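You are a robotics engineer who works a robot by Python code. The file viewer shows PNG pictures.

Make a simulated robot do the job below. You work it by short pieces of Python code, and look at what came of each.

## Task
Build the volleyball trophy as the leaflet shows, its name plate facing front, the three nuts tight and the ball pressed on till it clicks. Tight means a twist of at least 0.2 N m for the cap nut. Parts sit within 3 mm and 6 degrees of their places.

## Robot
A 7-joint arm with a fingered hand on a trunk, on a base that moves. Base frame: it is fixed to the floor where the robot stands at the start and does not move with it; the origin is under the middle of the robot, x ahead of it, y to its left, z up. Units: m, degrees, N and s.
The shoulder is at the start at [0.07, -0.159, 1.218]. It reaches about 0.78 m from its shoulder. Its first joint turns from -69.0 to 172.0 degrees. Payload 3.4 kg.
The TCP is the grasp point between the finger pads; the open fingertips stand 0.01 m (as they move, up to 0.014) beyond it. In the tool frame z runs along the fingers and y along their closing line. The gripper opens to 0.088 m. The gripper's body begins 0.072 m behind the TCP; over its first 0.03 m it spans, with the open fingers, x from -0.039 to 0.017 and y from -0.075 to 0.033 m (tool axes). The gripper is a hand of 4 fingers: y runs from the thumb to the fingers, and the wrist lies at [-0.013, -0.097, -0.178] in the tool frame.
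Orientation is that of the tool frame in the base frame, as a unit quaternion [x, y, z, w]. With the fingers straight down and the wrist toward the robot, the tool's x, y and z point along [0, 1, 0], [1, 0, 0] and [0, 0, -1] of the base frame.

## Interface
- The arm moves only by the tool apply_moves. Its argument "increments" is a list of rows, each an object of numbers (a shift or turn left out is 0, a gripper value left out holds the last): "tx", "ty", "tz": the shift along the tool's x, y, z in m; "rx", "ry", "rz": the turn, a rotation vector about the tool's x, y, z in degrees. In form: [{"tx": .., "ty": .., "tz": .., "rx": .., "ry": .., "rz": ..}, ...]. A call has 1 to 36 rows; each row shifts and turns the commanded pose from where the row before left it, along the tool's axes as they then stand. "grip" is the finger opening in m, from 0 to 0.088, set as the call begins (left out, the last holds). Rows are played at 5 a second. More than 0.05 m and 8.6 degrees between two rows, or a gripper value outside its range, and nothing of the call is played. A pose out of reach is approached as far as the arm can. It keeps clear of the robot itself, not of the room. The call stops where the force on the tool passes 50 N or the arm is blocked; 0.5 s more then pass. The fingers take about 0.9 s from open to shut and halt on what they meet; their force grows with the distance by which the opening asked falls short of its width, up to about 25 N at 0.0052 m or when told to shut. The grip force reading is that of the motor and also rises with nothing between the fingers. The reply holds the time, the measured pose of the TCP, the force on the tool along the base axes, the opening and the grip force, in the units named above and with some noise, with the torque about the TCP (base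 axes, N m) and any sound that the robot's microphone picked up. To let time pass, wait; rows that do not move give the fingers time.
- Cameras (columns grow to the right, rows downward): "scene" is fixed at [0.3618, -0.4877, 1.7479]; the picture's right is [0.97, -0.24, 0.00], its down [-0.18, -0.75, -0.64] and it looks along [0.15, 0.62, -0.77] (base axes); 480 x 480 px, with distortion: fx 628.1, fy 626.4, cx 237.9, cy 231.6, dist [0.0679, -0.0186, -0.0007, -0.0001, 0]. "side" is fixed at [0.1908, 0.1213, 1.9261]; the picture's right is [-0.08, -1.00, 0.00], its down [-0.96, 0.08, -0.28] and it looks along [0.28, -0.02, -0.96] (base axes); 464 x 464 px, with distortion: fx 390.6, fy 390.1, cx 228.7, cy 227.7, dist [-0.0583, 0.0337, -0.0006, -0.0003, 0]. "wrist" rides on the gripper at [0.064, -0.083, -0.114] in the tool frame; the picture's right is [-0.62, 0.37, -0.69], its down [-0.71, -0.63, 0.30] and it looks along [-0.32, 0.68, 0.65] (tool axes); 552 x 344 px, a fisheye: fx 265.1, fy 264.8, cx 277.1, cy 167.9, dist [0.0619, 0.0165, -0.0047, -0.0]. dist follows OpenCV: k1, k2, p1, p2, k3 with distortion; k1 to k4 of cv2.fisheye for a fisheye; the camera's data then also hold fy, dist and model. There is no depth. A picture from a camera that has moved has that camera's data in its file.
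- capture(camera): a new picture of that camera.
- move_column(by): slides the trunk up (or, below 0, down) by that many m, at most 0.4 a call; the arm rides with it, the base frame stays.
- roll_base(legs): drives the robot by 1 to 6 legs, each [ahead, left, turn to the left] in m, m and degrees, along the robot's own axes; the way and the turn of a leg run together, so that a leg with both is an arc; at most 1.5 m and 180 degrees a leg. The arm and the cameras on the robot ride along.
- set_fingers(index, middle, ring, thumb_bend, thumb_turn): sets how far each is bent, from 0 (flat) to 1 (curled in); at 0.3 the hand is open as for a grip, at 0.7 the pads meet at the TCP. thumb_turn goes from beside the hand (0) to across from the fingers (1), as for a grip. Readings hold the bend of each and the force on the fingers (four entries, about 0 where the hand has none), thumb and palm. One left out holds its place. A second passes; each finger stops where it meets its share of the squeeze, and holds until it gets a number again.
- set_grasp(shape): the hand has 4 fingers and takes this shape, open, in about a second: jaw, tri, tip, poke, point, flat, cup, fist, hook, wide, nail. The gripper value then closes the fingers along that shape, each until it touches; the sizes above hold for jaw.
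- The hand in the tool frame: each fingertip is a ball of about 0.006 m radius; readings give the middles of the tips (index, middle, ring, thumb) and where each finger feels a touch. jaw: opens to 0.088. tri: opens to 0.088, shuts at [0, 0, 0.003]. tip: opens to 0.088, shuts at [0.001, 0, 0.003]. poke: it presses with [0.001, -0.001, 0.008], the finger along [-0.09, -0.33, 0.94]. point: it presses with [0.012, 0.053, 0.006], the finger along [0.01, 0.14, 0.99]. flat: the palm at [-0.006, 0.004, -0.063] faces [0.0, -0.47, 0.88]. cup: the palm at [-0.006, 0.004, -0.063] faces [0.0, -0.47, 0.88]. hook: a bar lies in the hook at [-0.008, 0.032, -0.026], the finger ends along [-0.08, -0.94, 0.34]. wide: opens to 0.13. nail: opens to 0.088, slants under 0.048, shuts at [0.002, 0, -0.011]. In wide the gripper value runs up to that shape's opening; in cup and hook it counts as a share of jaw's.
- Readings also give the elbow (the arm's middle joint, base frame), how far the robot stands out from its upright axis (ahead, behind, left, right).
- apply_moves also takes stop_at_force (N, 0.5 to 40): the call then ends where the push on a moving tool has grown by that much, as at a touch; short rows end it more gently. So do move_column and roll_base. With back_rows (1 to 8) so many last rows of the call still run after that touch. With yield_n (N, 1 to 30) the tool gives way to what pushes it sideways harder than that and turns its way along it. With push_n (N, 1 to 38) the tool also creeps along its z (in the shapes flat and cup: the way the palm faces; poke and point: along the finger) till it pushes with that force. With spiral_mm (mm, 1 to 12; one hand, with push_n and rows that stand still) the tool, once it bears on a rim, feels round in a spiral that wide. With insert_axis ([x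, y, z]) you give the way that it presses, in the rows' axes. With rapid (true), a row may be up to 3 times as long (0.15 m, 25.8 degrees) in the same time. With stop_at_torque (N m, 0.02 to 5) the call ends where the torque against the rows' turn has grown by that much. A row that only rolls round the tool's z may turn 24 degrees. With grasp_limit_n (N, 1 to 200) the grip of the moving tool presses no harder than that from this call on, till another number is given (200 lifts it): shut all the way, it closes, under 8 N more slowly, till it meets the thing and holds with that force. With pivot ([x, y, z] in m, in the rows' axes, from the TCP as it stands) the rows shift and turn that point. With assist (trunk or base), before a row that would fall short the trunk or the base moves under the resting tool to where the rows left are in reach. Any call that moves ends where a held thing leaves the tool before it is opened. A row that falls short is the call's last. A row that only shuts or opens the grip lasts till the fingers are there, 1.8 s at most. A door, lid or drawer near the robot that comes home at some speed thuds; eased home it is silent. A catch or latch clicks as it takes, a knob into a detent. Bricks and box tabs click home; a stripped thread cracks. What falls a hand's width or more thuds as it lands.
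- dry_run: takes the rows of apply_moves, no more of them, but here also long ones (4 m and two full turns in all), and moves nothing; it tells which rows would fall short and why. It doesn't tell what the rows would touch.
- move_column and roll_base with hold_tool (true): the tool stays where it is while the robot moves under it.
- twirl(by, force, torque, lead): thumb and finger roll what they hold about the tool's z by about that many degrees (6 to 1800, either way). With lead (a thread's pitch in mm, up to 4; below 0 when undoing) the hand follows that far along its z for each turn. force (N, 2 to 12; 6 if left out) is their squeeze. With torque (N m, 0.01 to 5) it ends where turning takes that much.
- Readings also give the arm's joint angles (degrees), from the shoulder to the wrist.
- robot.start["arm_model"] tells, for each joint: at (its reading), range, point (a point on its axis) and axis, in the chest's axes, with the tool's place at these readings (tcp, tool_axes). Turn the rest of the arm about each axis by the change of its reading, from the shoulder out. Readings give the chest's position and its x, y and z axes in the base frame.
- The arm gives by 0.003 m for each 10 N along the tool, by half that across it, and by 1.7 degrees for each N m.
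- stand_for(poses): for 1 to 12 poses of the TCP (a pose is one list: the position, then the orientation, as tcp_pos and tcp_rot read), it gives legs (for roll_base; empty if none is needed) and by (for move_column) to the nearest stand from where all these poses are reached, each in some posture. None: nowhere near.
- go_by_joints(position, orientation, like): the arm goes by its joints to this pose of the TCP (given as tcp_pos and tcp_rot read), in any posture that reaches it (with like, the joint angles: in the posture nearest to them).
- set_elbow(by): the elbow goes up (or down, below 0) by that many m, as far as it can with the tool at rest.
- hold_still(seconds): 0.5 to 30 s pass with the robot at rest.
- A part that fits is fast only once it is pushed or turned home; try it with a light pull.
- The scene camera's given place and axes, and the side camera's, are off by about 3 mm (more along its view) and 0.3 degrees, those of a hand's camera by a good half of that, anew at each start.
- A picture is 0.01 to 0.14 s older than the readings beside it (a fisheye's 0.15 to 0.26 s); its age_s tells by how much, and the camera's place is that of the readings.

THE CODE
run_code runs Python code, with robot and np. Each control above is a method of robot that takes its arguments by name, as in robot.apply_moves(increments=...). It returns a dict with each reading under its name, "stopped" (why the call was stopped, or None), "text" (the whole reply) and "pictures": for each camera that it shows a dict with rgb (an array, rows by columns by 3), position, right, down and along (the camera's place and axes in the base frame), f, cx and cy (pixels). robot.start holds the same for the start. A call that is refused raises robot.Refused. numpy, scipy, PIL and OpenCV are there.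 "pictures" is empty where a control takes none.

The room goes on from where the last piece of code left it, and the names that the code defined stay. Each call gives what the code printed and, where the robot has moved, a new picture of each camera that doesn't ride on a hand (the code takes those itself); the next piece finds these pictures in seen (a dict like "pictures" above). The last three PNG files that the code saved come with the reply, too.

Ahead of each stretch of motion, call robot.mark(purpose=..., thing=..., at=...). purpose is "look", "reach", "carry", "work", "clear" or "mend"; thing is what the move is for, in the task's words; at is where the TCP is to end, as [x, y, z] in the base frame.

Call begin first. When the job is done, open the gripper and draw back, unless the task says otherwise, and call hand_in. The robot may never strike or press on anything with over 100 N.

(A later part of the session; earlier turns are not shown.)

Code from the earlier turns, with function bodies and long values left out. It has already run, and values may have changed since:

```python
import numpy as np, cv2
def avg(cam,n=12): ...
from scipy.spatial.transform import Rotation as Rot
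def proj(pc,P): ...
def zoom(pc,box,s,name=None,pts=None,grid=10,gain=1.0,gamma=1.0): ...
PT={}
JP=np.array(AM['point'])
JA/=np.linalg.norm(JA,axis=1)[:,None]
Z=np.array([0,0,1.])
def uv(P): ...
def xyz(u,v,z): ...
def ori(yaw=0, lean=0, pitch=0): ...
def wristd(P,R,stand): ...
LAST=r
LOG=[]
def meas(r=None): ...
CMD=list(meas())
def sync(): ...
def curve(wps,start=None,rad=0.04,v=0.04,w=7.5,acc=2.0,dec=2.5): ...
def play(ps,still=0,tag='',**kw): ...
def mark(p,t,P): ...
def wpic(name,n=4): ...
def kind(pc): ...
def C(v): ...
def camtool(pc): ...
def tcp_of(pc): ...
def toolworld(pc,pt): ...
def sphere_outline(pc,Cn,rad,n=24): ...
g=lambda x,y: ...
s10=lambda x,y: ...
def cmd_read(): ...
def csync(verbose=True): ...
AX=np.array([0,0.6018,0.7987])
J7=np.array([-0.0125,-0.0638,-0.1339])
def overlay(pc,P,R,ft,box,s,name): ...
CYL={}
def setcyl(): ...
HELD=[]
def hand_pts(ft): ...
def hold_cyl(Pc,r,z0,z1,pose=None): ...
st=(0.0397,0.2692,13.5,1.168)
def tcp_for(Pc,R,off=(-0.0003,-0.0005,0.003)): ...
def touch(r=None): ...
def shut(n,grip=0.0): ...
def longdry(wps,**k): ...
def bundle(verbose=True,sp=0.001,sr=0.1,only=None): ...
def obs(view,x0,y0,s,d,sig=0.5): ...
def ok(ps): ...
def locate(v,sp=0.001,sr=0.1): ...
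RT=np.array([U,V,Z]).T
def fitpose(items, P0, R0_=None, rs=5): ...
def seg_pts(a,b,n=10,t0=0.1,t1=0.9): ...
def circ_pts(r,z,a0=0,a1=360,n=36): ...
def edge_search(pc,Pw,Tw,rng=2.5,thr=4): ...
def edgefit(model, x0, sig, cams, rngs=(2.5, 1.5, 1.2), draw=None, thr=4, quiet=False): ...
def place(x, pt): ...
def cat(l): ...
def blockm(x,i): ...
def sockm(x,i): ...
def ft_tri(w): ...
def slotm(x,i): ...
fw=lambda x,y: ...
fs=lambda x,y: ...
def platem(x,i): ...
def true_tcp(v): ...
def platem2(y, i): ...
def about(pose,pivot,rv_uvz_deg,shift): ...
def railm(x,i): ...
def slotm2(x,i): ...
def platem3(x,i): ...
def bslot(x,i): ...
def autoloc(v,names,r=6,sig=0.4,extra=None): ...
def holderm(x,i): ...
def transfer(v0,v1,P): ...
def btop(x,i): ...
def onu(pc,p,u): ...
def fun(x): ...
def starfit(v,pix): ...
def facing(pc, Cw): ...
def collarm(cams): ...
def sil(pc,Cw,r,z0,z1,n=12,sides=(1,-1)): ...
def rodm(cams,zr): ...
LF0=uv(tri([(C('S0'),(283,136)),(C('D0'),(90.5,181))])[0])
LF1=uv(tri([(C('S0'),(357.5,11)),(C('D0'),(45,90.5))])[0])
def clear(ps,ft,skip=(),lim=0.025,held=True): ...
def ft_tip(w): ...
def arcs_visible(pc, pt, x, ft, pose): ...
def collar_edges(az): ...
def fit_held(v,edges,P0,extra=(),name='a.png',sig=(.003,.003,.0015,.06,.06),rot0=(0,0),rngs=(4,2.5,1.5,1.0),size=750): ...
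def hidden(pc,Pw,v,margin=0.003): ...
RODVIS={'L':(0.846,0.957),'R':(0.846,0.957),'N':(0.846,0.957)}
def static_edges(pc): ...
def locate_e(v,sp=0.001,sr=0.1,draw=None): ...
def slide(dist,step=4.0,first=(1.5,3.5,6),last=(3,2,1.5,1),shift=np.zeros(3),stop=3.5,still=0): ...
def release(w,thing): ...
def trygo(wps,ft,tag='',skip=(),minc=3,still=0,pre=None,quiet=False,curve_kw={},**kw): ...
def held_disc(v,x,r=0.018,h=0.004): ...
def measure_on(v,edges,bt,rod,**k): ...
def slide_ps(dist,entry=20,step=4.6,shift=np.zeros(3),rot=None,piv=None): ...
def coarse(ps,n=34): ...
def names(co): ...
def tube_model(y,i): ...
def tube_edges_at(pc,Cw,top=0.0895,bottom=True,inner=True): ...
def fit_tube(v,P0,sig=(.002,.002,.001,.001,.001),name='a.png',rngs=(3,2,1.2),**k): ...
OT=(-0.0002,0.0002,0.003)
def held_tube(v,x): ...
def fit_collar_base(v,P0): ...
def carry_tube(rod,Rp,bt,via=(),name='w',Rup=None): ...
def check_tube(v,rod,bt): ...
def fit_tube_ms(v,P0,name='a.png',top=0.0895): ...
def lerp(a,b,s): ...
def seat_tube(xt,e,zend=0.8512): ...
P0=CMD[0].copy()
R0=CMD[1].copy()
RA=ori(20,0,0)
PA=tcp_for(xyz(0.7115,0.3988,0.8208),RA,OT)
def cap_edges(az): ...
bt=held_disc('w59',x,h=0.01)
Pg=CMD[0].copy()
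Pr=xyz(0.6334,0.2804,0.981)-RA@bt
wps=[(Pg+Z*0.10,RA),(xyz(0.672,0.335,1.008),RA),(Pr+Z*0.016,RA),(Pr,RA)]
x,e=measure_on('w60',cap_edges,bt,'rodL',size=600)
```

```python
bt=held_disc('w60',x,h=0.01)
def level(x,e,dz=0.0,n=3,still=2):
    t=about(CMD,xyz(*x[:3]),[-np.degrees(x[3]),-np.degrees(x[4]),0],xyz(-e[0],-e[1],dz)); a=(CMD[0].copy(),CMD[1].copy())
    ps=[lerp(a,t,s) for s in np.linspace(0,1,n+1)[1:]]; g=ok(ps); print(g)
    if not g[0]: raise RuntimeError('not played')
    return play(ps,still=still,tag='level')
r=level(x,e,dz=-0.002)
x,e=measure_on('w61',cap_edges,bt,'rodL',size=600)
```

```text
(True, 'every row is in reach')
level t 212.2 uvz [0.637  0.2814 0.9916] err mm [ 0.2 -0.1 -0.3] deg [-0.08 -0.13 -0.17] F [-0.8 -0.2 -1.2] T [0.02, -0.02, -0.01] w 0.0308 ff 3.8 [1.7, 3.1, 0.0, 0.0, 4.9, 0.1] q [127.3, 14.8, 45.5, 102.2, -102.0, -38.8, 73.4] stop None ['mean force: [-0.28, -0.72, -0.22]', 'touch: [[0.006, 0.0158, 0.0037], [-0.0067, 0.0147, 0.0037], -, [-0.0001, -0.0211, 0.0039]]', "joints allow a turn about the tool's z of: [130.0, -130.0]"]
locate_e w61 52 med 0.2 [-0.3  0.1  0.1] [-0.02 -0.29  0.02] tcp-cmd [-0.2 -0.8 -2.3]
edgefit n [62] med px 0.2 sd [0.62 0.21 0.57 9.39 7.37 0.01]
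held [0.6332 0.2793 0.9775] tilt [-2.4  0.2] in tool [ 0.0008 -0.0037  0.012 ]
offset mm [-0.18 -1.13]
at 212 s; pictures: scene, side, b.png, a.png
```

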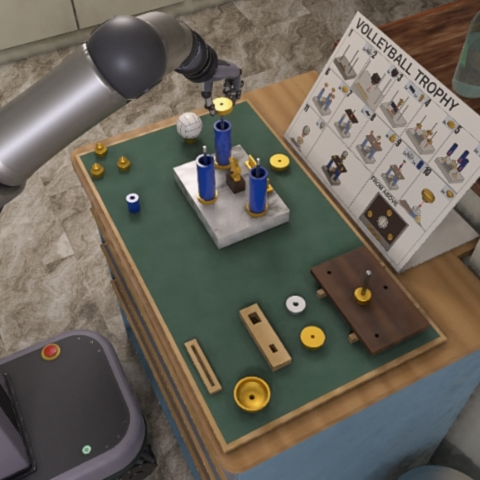

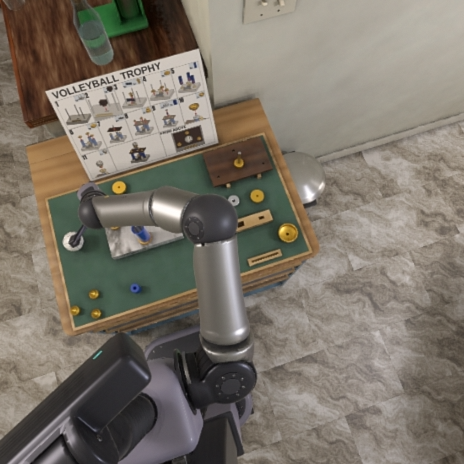

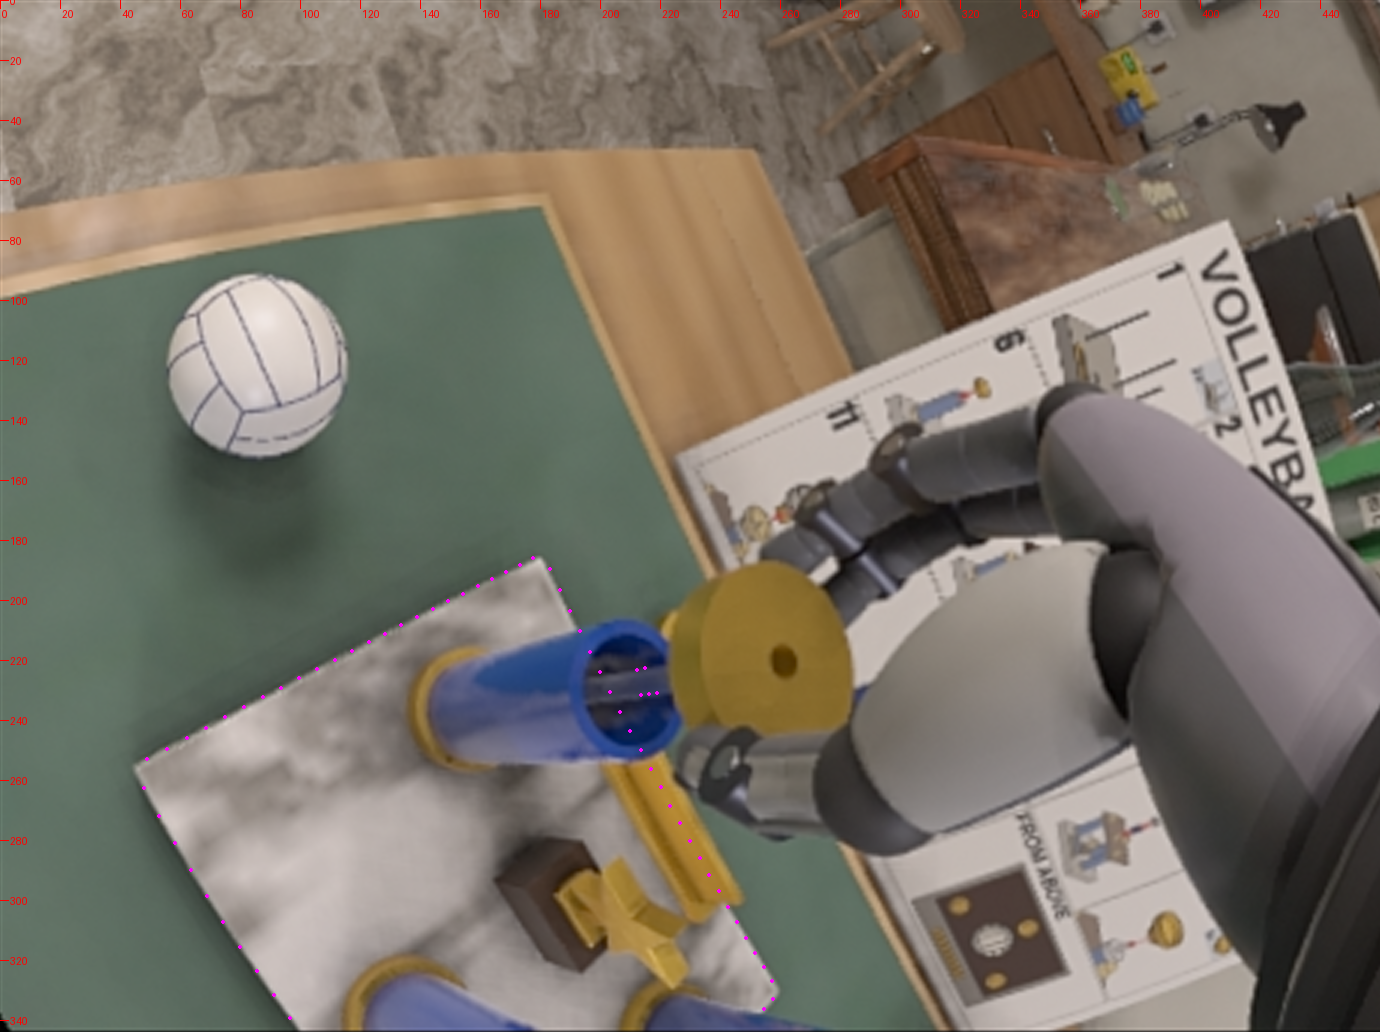

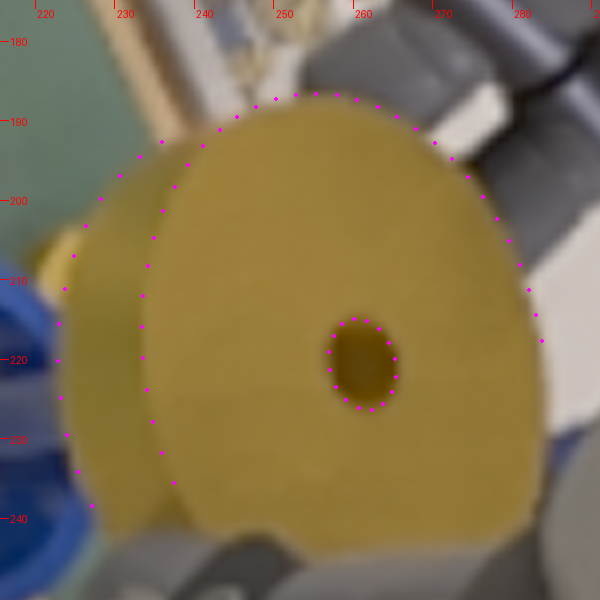

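```python
def fit_cap(v,P0,name='a.png',rot0=(0,0),ymax=238,xmax=286.5,sig=(.003,.003,.002,.1,.1),R_=0.020,H=0.0154,hb=0.0061,quiet=False):
    pc=C(v); az=facing(pc,P0); x0=np.r_[uv(P0),rot0,0]
    E=cat([circ_pts(R_,H,0,360,120),circ_pts(R_,hb,az-80,az+80,40),circ_pts(0.0033,H,0,360,24)])
    p=proj(pc,place(x0,E)[0]); kp=(p[:,1]<ymax)&(p[:,0]<xmax); E=(E[0][kp],E[1][kp])
    x,sd=edgefit(lambda x,i:place(x,E),x0,list(sig)+[1e-5],[pc],rngs=(3,2,1.3,1.0),draw=(name,600),quiet=quiet)
    pose=true_tcp(v); Rp=RT@Rot.from_rotvec(x[3:6]).as_matrix()
    print(v,'cap',np.round(x[:3],4),'tilt',np.round(np.degrees(x[3:5]),1),'in tool',np.round(pose[1].T@(xyz(*x[:3])-pose[0]),4),'axis',np.round(np.degrees(pose[1].T@Rp[:,2])[:2],1))
    return x
for v_,nm in (('w59','c.png'),('w60','b.png'),('w61','a.png')):
    Pt,Rt_=true_tcp(v_); x=fit_cap(v_,Pt+Rt_@bt,name=nm)
```

```text
edgefit n [128] med px 0.14 sd [0.41 0.13 0.41 5.3  5.13 0.01]
w59 cap [0.7085 0.3983 0.8109] tilt [0.4 0. ] in tool [-0.0002 -0.0038  0.0127] axis [-0.2 -0.2]
edgefit n [120] med px 0.18 sd [0.42 0.11 0.41 5.51 5.21 0.01]
w60 cap [0.633  0.2818 0.9813] tilt [4.5 2.3] in tool [ 0.0012 -0.0035  0.0118] axis [-4.9  0.5]
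edgefit n [126] med px 0.11 sd [0.45 0.15 0.4  5.08 4.95 0.01]
w61 cap [0.6334 0.2793 0.9773] tilt [-2.3  0.1] in tool [ 0.0007 -0.0035  0.0122] axis [-2.9  1.3]
at 212 s; pictures: c.png, b.png, a.png
```

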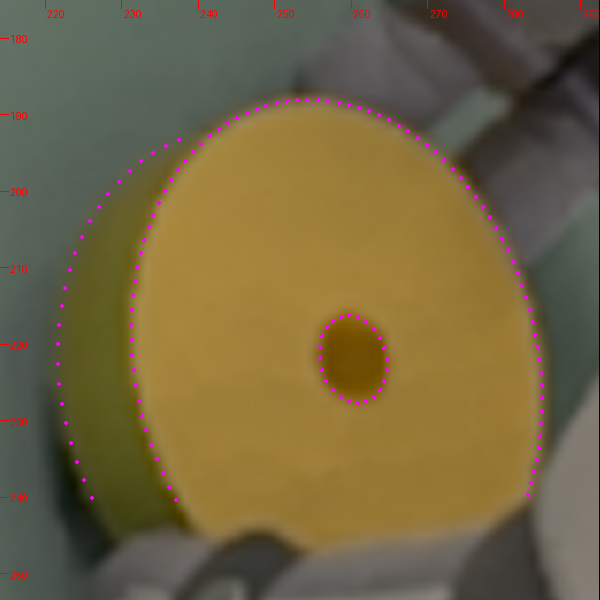

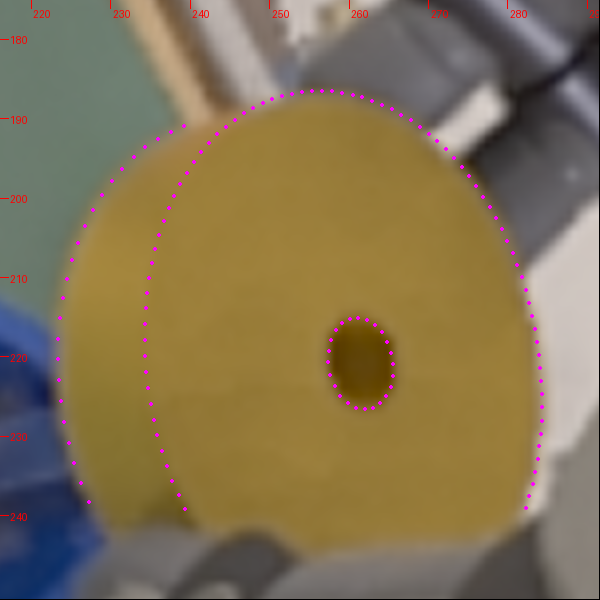

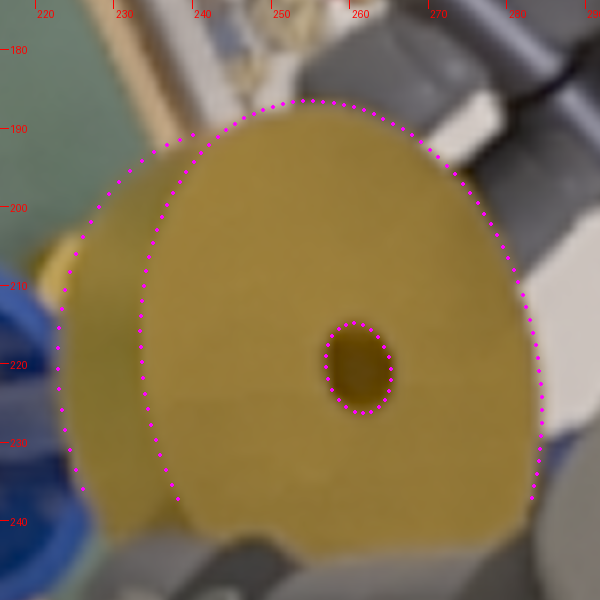

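```python
t=about(CMD,xyz(*x[:3]),[1.8,0,0],xyz(0.0,0.0008,0))
zs=[0.3,1.5,3,5,7,9,11.5,14,17,20,24,28,32,34.5,36.5,38.5,40,41.3,42.2]
ps=[(t[0]-Z*z/1000,t[1]) for z in zs]; print(ok(ps),clear(ps,ft_tri(0.033),held=False))
r=play(ps,tag='slide cap',stop_at_force=3.5)
wpic('w62'); locate_e('w62'); Pt,Rt_=true_tcp('w62'); x=fit_cap('w62',Pt+Rt_@bt)
```

```text
(True, 'every row is in reach') {'tubeL': (-1.6, 'thumb'), 'rodL': (10.0, 'thumb')}
slide cap t 214.9 uvz [0.636  0.2815 0.9777] err mm [-0.8 -0.3 28. ] deg [0.14 0.08 0.02] F [-0.4 -0.4 -0.6] T [-0.01, 0.0, -0.01] w 0.0314 ff 4.8 [1.6, 3.3, 0.0, 0.0, 5.5, 0.0] q [125.6, 15.2, 44.6, 102.6, -105.8, -36.5, 77.0] stop stopped in row 11: the force on the tool changed by as much as was asked; the commanded pose now lies on the row's line, as far along as the tool got ['touch: [[0.006, 0.0171, 0.004], [-0.0069, 0.0147, 0.0034], -, [0.0006, -0.0209, 0.0034]]', "joints allow a turn about the tool's z of: [140.0, -20.0]", "stopped in row 11: the force on the tool changed by as much as was asked; the commanded pose now lies on the row's line, as far along as the tool got"]
locate_e w62 42 med 0.1 [-1.6  3.2  1.4] [ 0.03 -0.05  0.32] tcp-cmd [ 0.6 -1.2 -1.6]
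edgefit n [127] med px 0.19 sd [0.51 0.15 0.46 5.57 5.72 0.01]
w62 cap [0.6336 0.2794 0.9641] tilt [ 0.5 -0.6] in tool [ 0.0008 -0.0034  0.0119] axis [-3.3  0.4]
at 215 s; pictures: scene, side, a.png
```

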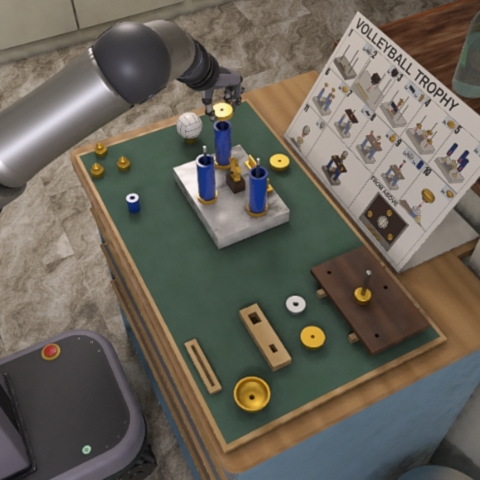

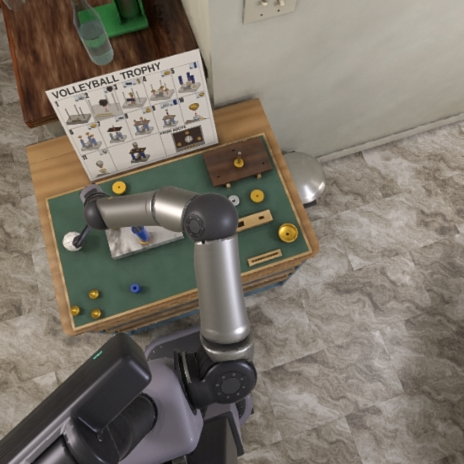

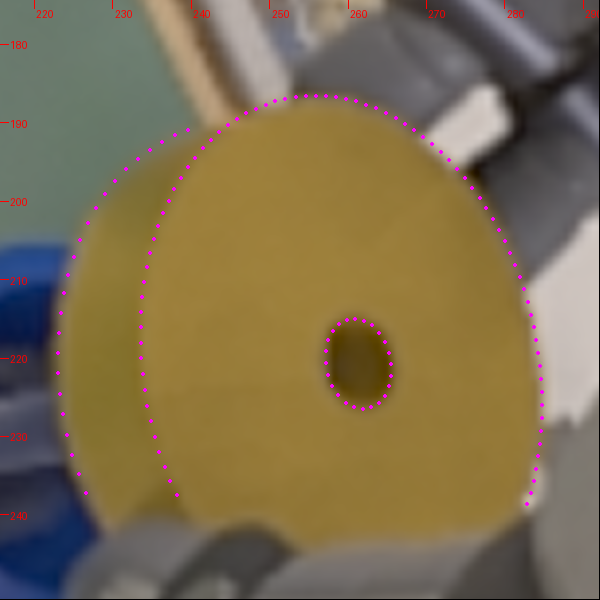

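```python
csync(); bt=held_disc('w62',x,h=0.01)
print(uv(CMD[0]),uv(true_tcp('w62')[0]))
d=(CMD[0]+CMD[1]@bt)[2]-0.9352; print(d)
zs=np.r_[np.arange(2,d*1000-8,2.5),d*1000-np.array([7,5,3.3,2,1,0])]
ps=[(CMD[0]-Z*z/1000,CMD[1]) for z in zs]; print(ok(ps))
r=play(ps,tag='slide cap',stop_at_force=4.5)
wpic('w63'); locate_e('w63'); Pt,Rt_=true_tcp('w63'); x=fit_cap('w63',Pt+Rt_@bt)
```

```text
csync [ 1.3  0.3 -0.4] [-0.17 -0.12 -0.07] 0.0007 20
[0.6373023  0.28182085 0.97732627] [0.63661509 0.28027154 0.97612257]
0.030104997378092024
(True, 'every row is in reach')
slide cap t 218.5 uvz [0.6367 0.2822 0.9476] err mm [-0.6  0.3  0.4] deg [0.17 0.12 0.07] F [ 0.3 -0.4  3.7] T [-0.02, 0.03, -0.02] w 0.0325 ff 5.7 [2.6, 4.5, 0.0, 0.0, 6.4, 0.0] q [122.0, 13.9, 43.2, 101.9, -112.3, -35.6, 82.6] stop None ['touch: [[0.0049, 0.0171, 0.0027], [-0.0074, 0.0151, 0.0032], -, [-0.0007, -0.0217, 0.0031]]', "joints allow a turn about the tool's z of: [140.0, -20.0]"]
locate_e w63 45 med 0.2 [0.2 1.5 0.2] [ 0.01 -0.01  0.27] tcp-cmd [-1.1 -0.6  0.3]
edgefit n [112] med px 0.19 sd [0.49 0.13 0.44 5.22 6.15 0.01]
w63 cap [0.6325 0.2799 0.937 ] tilt [1.2 0.5] in tool [ 0.0006 -0.0041  0.0104] axis [-4.4  1.2]
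at 218 s; pictures: scene, side, a.png
```

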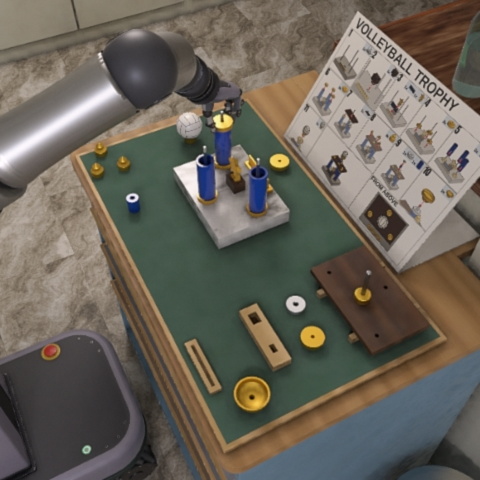

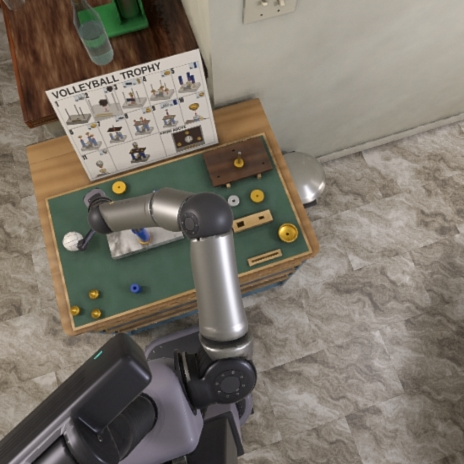

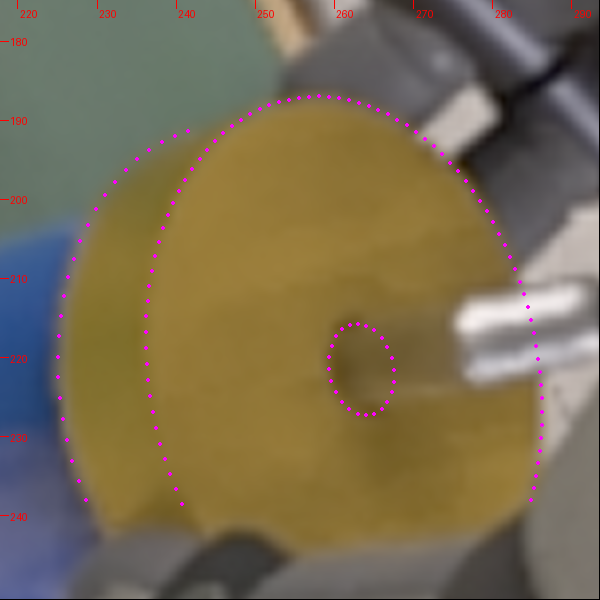

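```python
r=release(0.054,'gold cap'); HELD.clear()
CYL['capL']=(PT['rodL'],0.020,0.942,0.9525)
print(CYL['rodL'],LF0,LF1,J7,AX)
SH=np.array(LAST['chest_pos'] if 'chest_pos' in LAST else [0,0,0]); print([k for k in LAST.keys()])
res=[]
for yaw in range(-150,151,10):
  for lean in (-25,-15,-8,0,8,15,25):
    R_=ori(yaw,lean,0); P_=tcp_for(xyz(0.7474,0.2462,0.8208),R_,OT); wd=wristd(P_,R_,st)
    if wd>0.575: continue
    cl=clear([(P_,R_),(P_+Z*0.03,R_),(P_+Z*0.06,R_)],ft_tri(0.054),skip=('capB','rimF'),lim=0.04)
    m=min(cl.items(),key=lambda kv:kv[1][0]); res.append((m[1][0],yaw,lean,round(wd,3),list(cl.items())[:3]))
for q in sorted(res,key=lambda t:-t[0])[:14]: print(q)
```

```text
open t 219.8 uvz [0.6355 0.2836 0.9481] err mm [-1.8  1.8  0.9] deg [0.17 0.12 0.07] F [-0.4 -0.3  1.5] T [0.02, -0.03, 0.0] w 0.0531 ff 0.1 [0.1, 0.1, 0.0, 0.0, 0.0, 0.1] q [121.8, 13.9, 43.2, 102.0, -112.6, -35.6, 82.9] stop None ['mean force: [0.05, -0.07, 0.96]', "joints allow a turn about the tool's z of: [140.0, -20.0]"]
(array([0.55044103, 0.42051682, 0.9735    ]), 0.003, 0.84, 0.975) [0.80457146 0.32769013 0.80370012] [0.95390733 0.32647453 1.06514161] [-0.0125 -0.0638 -0.1339] [0.     0.6018 0.7987]
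['stopped', 'text', 'time', 'tcp_pos', 'tcp_rot', 'contact_force', 'mean force', 'ft_torque', 'gripper_width', 'finger_force', 'shape', 'bend', 'finger forces', 'fingertips', 'joint angles', 'elbow', "joints allow a turn about the tool's z of", 'trunk travel left (down, up)', 'robot x, y, heading', 'stands out', 'chest position', 'chest axes', 'pictures']
(24.1, 40, -15, np.float64(0.57), [('leaflet', (24.1, 'f1')), ('marble', (26.8, 'thumb')), ('star', (28.9, 'cam'))])
(21.6, 50, -8, np.float64(0.571), [('star', (21.6, 'cam')), ('leaflet', (28.3, 'f1')), ('marble', (30.3, 'thumb'))])
(20.5, 30, -25, np.float64(0.569), [('leaflet', (20.5, 'f1')), ('marble', (23.5, 'thumb')), ('tubeR', (27.0, 'wrist'))])
(16.7, 40, -8, np.float64(0.556), [('capL', (16.7, 'cam')), ('star', (19.3, 'cam')), ('tubeL', (21.5, 'cam'))])
(15.6, 30, -15, np.float64(0.553), [('capL', (15.6, 'cam')), ('rodR', (17.3, 'wrist')), ('tubeL', (21.8, 'cam'))])
(10.7, 60, 0, np.float64(0.567), [('star', (10.7, 'cam')), ('tubeR', (29.1, 'cam')), ('leaflet', (32.3, 'f1'))])
(9.1, -50, 0, np.float64(0.574), [('capL', (9.1, 'ring')), ('rodL', (14.4, 'wrist')), ('tubeL', (15.3, 'ring'))])
(8.6, 50, 0, np.float64(0.554), [('star', (8.6, 'cam')), ('capL', (21.3, 'cam')), ('tubeL', (24.5, 'cam'))])
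(8.3, -20, -15, np.float64(0.514), [('capL', (8.3, 'wrist')), ('rodL', (13.9, 'wrist')), ('tubeL', (16.4, 'ring'))])
(8.0, 20, -25, np.float64(0.55), [('rodR', (8.0, 'wrist')), ('tubeR', (9.8, 'wrist')), ('leaflet', (19.5, 'f1'))])
(6.3, -10, -8, np.float64(0.521), [('capL', (6.3, 'cam')), ('tubeL', (11.7, 'cam')), ('rodL', (15.3, 'wrist'))])
(6.2, -30, 8, np.float64(0.567), [('capL', (6.2, 'ring')), ('rodL', (7.2, 'wrist')), ('tubeL', (13.5, 'ring'))])
(5.7, -20, 15, np.float64(0.569), [('capL', (5.7, 'wrist')), ('rodL', (8.0, 'wrist')), ('tubeL', (13.3, 'ring'))])
(5.0, -10, 25, np.float64(0.573), [('capL', (5.0, 'wrist')), ('tubeL', (12.0, 'ring')), ('rodL', (12.6, 'wrist'))])
at 220 s; pictures: scene, side
```

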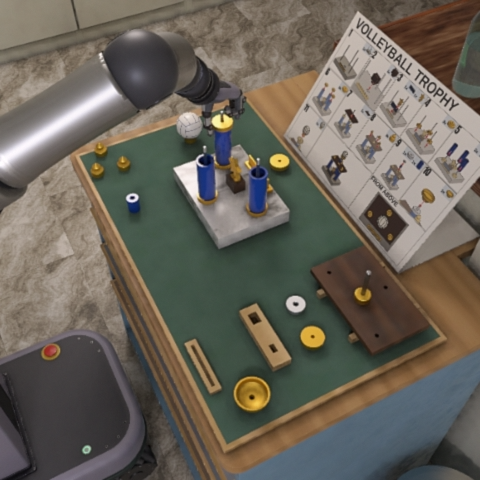

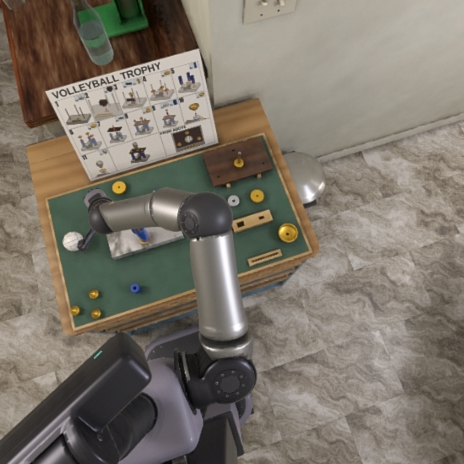

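```python
print(st)
S1=avg('scene',6); D1=avg('side',6)
P_,R_=CMD; Wc=P_+R_@np.array([-0.013,-0.097,-0.178]); El=np.array(LAST['elbow']); print(uv(Wc),uv(El),np.linalg.norm(El-Wc),LAST['chest position'])
def capsule_pts(pc,a,b,r,n=20):
    out=[]
    for t in np.linspace(0,1,n):
        c=a+(b-a)*t; d=c-pc['position']; nrm=np.cross(d,b-a); nrm/=np.linalg.norm(nrm); out+=[c+nrm*r,c-nrm*r]
    return out
def sphere_pts(pc,c,r,n=24):
    d=c-pc['position']; d/=np.linalg.norm(d); e1=np.cross(d,Z); e1/=np.linalg.norm(e1); e2=np.cross(d,e1)
    return [c+r*(np.cos(t)*e1+np.sin(t)*e2) for t in np.linspace(0,6.28,n)]
for pc_,nm,s in ((C(S1),'a.png',5),(C(D1),'b.png',6)):
    pts=capsule_pts(pc_,Wc,El,0.035)+sphere_pts(pc_,Wc,0.035)+[Wc,El]+sphere_pts(pc_,P_+R_@np.array([0.068,-0.091,-0.122]),0.019)
    p=proj(pc_,np.array(pts)); lo=p.min(0)-20; hi=p.max(0)+30
    zoom(pc_,(lo[0],lo[1],hi[0],hi[1]),s,nm,pts=np.array(pts),gamma=0.7)
```

```text
(0.0397, 0.2692, 13.5, 1.168)
[0.54341619 0.24552206 1.12365766] [0.41554722 0.04483112 1.2931    ] 0.29212674792112375 [0.0405, 0.2678, 1.1676]
at 220 s; pictures: a.png, b.png
```

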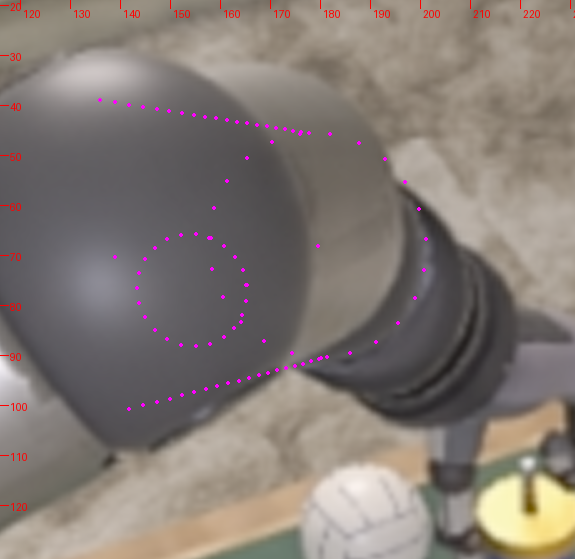

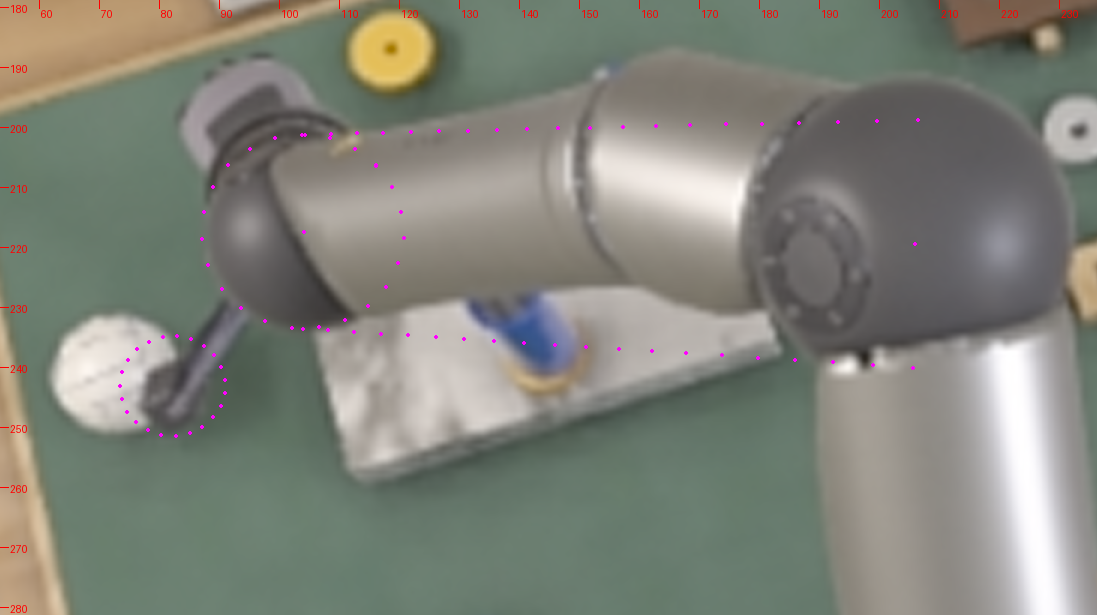

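```python
q_=np.array(LAST['joint angles']); print(JP,JA)
def shoulder():
    x_,y_,h_,cz=st; return Rot.from_euler('z',h_,degrees=True).as_matrix()@np.array([0.069,-0.157,0])+[x_,y_,cz]
L1=np.linalg.norm(El-shoulder()); L2=np.linalg.norm(El-Wc); print(L1,L2)
def elbow_for(Wc,sw):
    s=shoulder(); d=Wc-s; D=np.linalg.norm(d); d=d/D; a=(L1**2-L2**2+D**2)/(2*D); h=np.sqrt(max(L1**2-a**2,0))
    up=Z-d*(d@Z); up/=np.linalg.norm(up); rt=np.cross(d,up)
    return s+a*d+h*(np.cos(np.radians(sw))*up+np.sin(np.radians(sw))*rt)
def swivel(Wc,El):
    s=shoulder(); d=Wc-s; d=d/np.linalg.norm(d); up=Z-d*(d@Z); up/=np.linalg.norm(up); rt=np.cross(d,up); e=El-s
    return np.degrees(np.arctan2(e@rt,e@up))
def arm_clear(Wc,El,skip=()):
    out={}; ts=np.linspace(0,0.6,40); Pw=Wc+(El-Wc)*ts[:,None]; rr=0.036+0.006*ts
    for k_,(c,r0,z0,z1) in CYL.items():
        if k_ in skip: continue
        dr=np.maximum(np.hypot(Pw[:,0]-c[0],Pw[:,1]-c[1])-r0,0); dz=np.maximum(np.maximum(Pw[:,2]-z1,z0-Pw[:,2]),0); out[k_]=(np.hypot(dr,dz)-rr).min()
    k_=min(out,key=out.get); return k_,round(float(out[k_])*1000,1)
WT=np.array([-0.0125,-0.097,-0.178])
print('swivel now',swivel(Wc,El))
for l in LOG[-40:]:
    if 'elbow' in l:
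        Pm,Rm=meas(l); print(np.round(uv(Pm),2),round(swivel(Pm+Rm@WT,np.array(l['elbow']))),end=' | ')
res=[]
for yaw in range(-60,71,5):
  for lean in (-25,-20,-15,-10,-5,0,5,10):
   for pit in (0,5):
    R_=ori(yaw,lean,pit); P_=tcp_for(xyz(0.7474,0.2462,0.8208),R_,OT); wd=wristd(P_,R_,st)
    if wd>0.568: continue
    cl=clear([(P_,R_),(P_+Z*0.02,R_),(P_+Z*0.04,R_)],ft_tri(0.054),skip=('capB','rimF'),lim=0.04)
    W_=P_+R_@WT; ac=[arm_clear(W_,elbow_for(W_,sw)) for sw in (0,30,60)]
    m=min(cl.items(),key=lambda kv:kv[1][0]); res.append((min(m[1][0]+5,ac[0][1],ac[1][1]),yaw,lean,pit,round(float(wd),3),list(cl.items())[:2],ac))
print()
for pit in (0,5):
  for q in sorted([a for a in res if a[3]==pit],key=lambda t:-t[0])[:8]: print(q)
```

```text
[[ 6.910e-02 -9.040e-02  5.000e-04]
 [ 6.910e-02 -1.571e-01  6.000e-04]
 [ 1.183e-01 -1.955e-01  5.670e-02]
 [ 2.527e-01 -2.893e-01  1.675e-01]
 [ 3.348e-01 -3.170e-01  1.223e-01]
 [ 4.747e-01 -3.483e-01 -1.540e-02]
 [ 5.078e-01 -3.484e-01 -5.930e-02]] [[ 0.00000000e+00 -9.99999020e-01  1.39999863e-03]
 [ 7.52216978e-01 -9.00020314e-04 -6.58914872e-01]
 [ 5.85501654e-01 -4.57701293e-01  6.69101890e-01]
 [ 4.22498069e-01  8.76695994e-01  2.29998949e-01]
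 [ 7.03820239e-01 -1.57404526e-01 -6.92719919e-01]
 [-5.86197617e-01 -6.79497238e-01 -4.41198207e-01]
 [ 6.02396612e-01 -1.49999156e-03 -7.98195510e-01]]
0.27980543690740517 0.29212674792112375
swivel now 43.249416188150086
[0.75 0.16 0.82] 56 | [0.63 0.28 0.99] 54 | [0.63 0.28 0.85] 56 | [0.63 0.28 0.85] 56 | [ 0.59 -0.21  0.85] 7 | [ 0.59 -0.21  0.82] 8 | [ 0.59 -0.21  0.82] 8 | [0.63 0.14 0.99] 13 | [0.63 0.13 0.86] 53 | [0.64 0.14 0.85] 53 | [0.64 0.14 0.85] 54 | [0.64 0.14 0.86] 52 | [0.65 0.05 0.94] 34 | [0.65 0.05 0.94] 34 | [0.65 0.05 0.89] 39 | [0.65 0.05 0.89] 39 | [0.63 0.14 1.06] 29 | [0.63 0.14 0.94] 27 | [0.64 0.14 0.93] 27 | [0.64 0.14 0.93] 27 | [0.59 0.07 0.92] 36 | [0.59 0.07 0.89] 38 | [0.59 0.07 0.89] 38 | [0.57 0.21 0.94] 43 | [0.56 0.21 0.93] 44 | [0.56 0.21 0.93] 44 | [ 0.45 -0.12  0.92] 12 | [ 0.45 -0.12  0.89] 11 | [ 0.45 -0.12  0.89] 10 | [0.63 0.28 0.94] 15 | [0.63 0.28 0.93] 20 | [0.63 0.28 0.93] 20 | [0.71 0.4  0.85] 47 | [0.71 0.4  0.82] 47 | [0.71 0.4  0.82] 47 | [0.64 0.28 0.99] 45 | [0.64 0.28 0.99] 42 | [0.64 0.28 0.98] 43 | [0.64 0.28 0.95] 43 | [0.64 0.28 0.95] 44 | 
(16.0, 45, -5, 0, 0.558, [('star', (15.6, 'cam')), ('capL', (20.1, 'cam'))], [('rodR', 18.2), ('rodR', 16.0), ('rodR', 11.8)])
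(15.9, 50, -5, 0, 0.565, [('star', (16.6, 'cam')), ('leaflet', (28.5, 'f1'))], [('rodR', 17.4), ('rodR', 15.9), ('rodR', 12.5)])
(15.7, 60, 0, 0, 0.567, [('star', (10.7, 'cam')), ('tubeR', (29.1, 'cam'))], [('rodR', 18.6), ('rodR', 17.1), ('rodR', 14.2)])
(15.5, 40, -5, 0, 0.551, [('capL', (10.7, 'cam')), ('tubeL', (15.0, 'cam'))], [('rodR', 18.0), ('rodR', 15.5), ('rodR', 10.8)])
(14.3, 55, 0, 0, 0.56, [('star', (9.3, 'cam')), ('marble', (30.0, 'thumb'))], [('rodR', 20.4), ('rodR', 18.2), ('rodR', 14.0)])
(13.6, 50, 0, 0, 0.554, [('star', (8.6, 'cam')), ('capL', (21.3, 'cam'))], [('rodR', 20.7), ('rodR', 18.1), ('rodR', 13.4)])
(13.5, -15, -10, 0, 0.519, [('capL', (8.5, 'wrist')), ('rodL', (11.5, 'wrist'))], [('rodL', 17.6), ('rodL', 17.6), ('rodL', 17.6)])
(13.3, -20, -15, 0, 0.514, [('capL', (8.3, 'wrist')), ('rodL', (13.9, 'wrist'))], [('capL', 17.9), ('capL', 17.9), ('capL', 17.9)])
(23.8, -15, -10, 5, 0.53, [('capL', (18.8, 'cam')), ('marble', (19.0, 'thumb'))], [('rodL', 29.6), ('rodL', 29.6), ('rodL', 29.6)])
(23.7, -10, -5, 5, 0.535, [('capL', (18.7, 'cam')), ('marble', (18.9, 'thumb'))], [('rodL', 26.8), ('rodL', 26.8), ('rodL', 26.8)])
(23.4, -20, -15, 5, 0.523, [('capL', (18.4, 'cam')), ('marble', (19.0, 'thumb'))], [('capL', 30.0), ('capL', 30.0), ('capL', 30.0)])
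(22.0, -25, -20, 5, 0.516, [('capL', (17.0, 'cam')), ('marble', (18.6, 'thumb'))], [('capL', 28.5), ('capL', 28.5), ('rodN', 28.0)])
(22.0, -5, 0, 5, 0.54, [('rodL', (17.0, 'wrist')), ('capL', (18.3, 'cam'))], [('rodL', 23.1), ('rodL', 23.1), ('rodL', 23.1)])
(20.9, -20, -10, 5, 0.53, [('capL', (15.9, 'wrist')), ('rodL', (16.6, 'wrist'))], [('rodL', 22.6), ('rodL', 22.6), ('rodL', 22.6)])
(20.4, 45, -5, 5, 0.568, [('capL', (15.4, 'cam')), ('tubeL', (21.4, 'cam'))], [('rodR', 26.4), ('rodR', 24.5), ('rodR', 21.3)])
(20.1, -15, -5, 5, 0.536, [('rodL', (15.1, 'wrist')), ('capL', (16.2, 'wrist'))], [('rodL', 21.1), ('rodL', 21.1), ('rodL', 21.1)])
at 220 s; pictures: none, as the robot has not moved
```

```python
P0=CMD[0].copy(); R0=CMD[1].copy()
RB=ori(-15,-10,3); PB=tcp_for(xyz(0.7474,0.2462,0.8206),RB,OT)
wps=[(P0+Z*0.048,R0),(xyz(0.70,0.26,0.995),ori(0,-6,2)),(PB+Z*0.13,RB),(PB+Z*0.03,RB)]
ps=curve(wps,rad=0.03); print(len(ps),ok(ps),clear(ps,ft_tri(0.054)))
ps1=curve([(PB,RB)],start=ps[-1],v=0.014); print(clear(ps1,ft_tri(0.054),skip=('capB',)))
Pr=tcp_for(xyz(0.5634,0.2085,0.992),RB,OT)
ps2=curve([(PB+Z*0.185,RB),(Pr+Z*0.016,RB),(Pr,RB),(Pr-Z*0.045,RB)],start=ps1[-1],rad=0.03)
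print(ok(coarse(ps+ps1+ps2,35)),clear(ps2,ft_tri(0.033),skip=('capB',)))
```

```text
11 (True, 'every row is in reach') {'capL': (3.0, 'thumb'), 'tubeL': (9.9, 'thumb'), 'rodL': (14.2, 'thumb'), 'capB': (19.6, 'f1'), 'marble': (22.1, 'thumb'), 'rail': (24.3, 'thumb')}
{'rimF': (-0.3, 'f0'), 'capL': (15.5, 'cam'), 'marble': (18.2, 'thumb'), 'rodL': (18.3, 'wrist'), 'rail': (20.4, 'thumb'), 'leaflet': (21.2, 'f0'), 'tubeL': (21.9, 'cam'), 'plate': (24.4, 'thumb')}
(True, 'every row is in reach') {'tubeN': (0.8, 'f1'), 'rodN': (13.9, 'thumb'), 'rimF': (14.1, 'f0'), 'capL': (18.8, 'cam'), 'rodL': (23.0, 'wrist')}
at 220 s; pictures: scene, side
```

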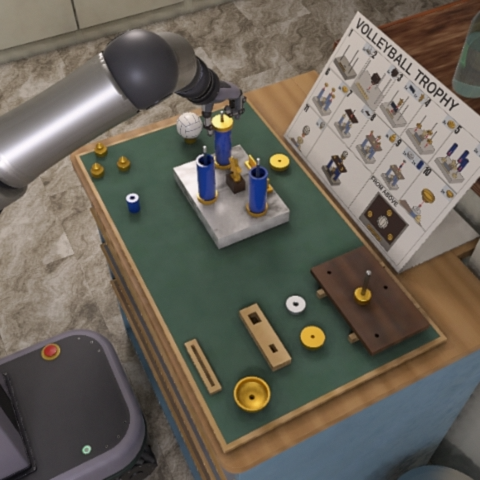

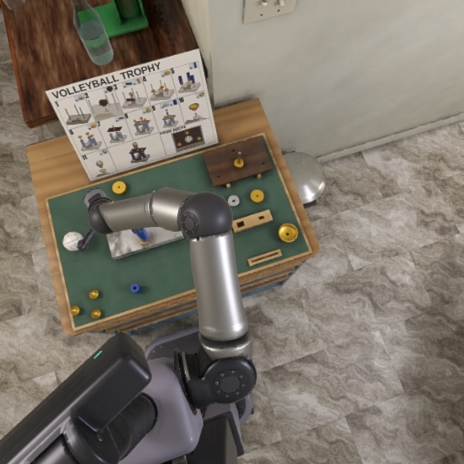

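```python
RB=ori(-15,-10,2); PB=tcp_for(xyz(0.7470,0.2462,0.8207),RB,OT)
mark('reach','gold cap',PB)
wps=[(P0+Z*0.048,R0),(xyz(0.70,0.26,0.995),ori(0,-6,1)),(PB+Z*0.13,RB),(PB+Z*0.03,RB)]
r=trygo(wps,ft_tri(0.054),'to capB',still=2,minc=2,curve_kw=dict(rad=0.03))
def armnow():
    W_=CMD[0]+CMD[1]@WT; El=np.array(LAST['elbow']); sw=swivel(W_,El); return round(sw),arm_clear(W_,El)
print(armnow()); W_=PB+RB@WT; print([arm_clear(W_,elbow_for(W_,s_)) for s_ in (armnow()[0],armnow()[0]+15)])
v=wpic('w64'); zoom(C('w64'),(0,0,460,344),3,'b.png',pts=[PT['capB']],grid=20)
x=fit_held('w64',cap_edges,xyz(0.7474,0.2462,0.810),sig=(.002,.002,.001,.003,.003),size=600)
print(uv(true_tcp('w64')[0]-CMD[0])*1000)
```

```text
to capB 11 (True, 'every row is in reach') {'capL': (3.0, 'thumb'), 'tubeL': (9.9, 'thumb'), 'rodL': (14.0, 'thumb'), 'capB': (20.0, 'f1'), 'marble': (21.6, 'thumb'), 'rail': (23.8, 'thumb')}
to capB t 222.5 uvz [0.7455 0.2474 0.8531] err mm [-1.4  1.5 -0.6] deg [-0.14 -0.05  0.02] F [-0.2 -0.1  0.2] T [0.0, 0.02, -0.04] w 0.0532 ff 0.1 [0.0, 0.1, 0.0, 0.1, 0.0, 0.0] q [100.7, 4.7, 37.5, 64.9, -99.0, -32.5, 96.1] stop None ['mean force: [0.24, 0.16, -0.03]', "joints allow a turn about the tool's z of: [50.0, -30.0]"]
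(40, ('rodL', 39.9))
[('rodL', 21.9), ('rodL', 21.9)]
edgefit n [68] med px 0.1 sd [0.22 0.15 0.42 2.89 2.97 0.01]
held [0.7476 0.2467 0.8092] tilt [0. 0.] in tool [-0.0081  0.0025  0.0425]
[-0.22710188  1.65921254 -1.18633313]
at 223 s; pictures: scene, side, b.png, a.png
```

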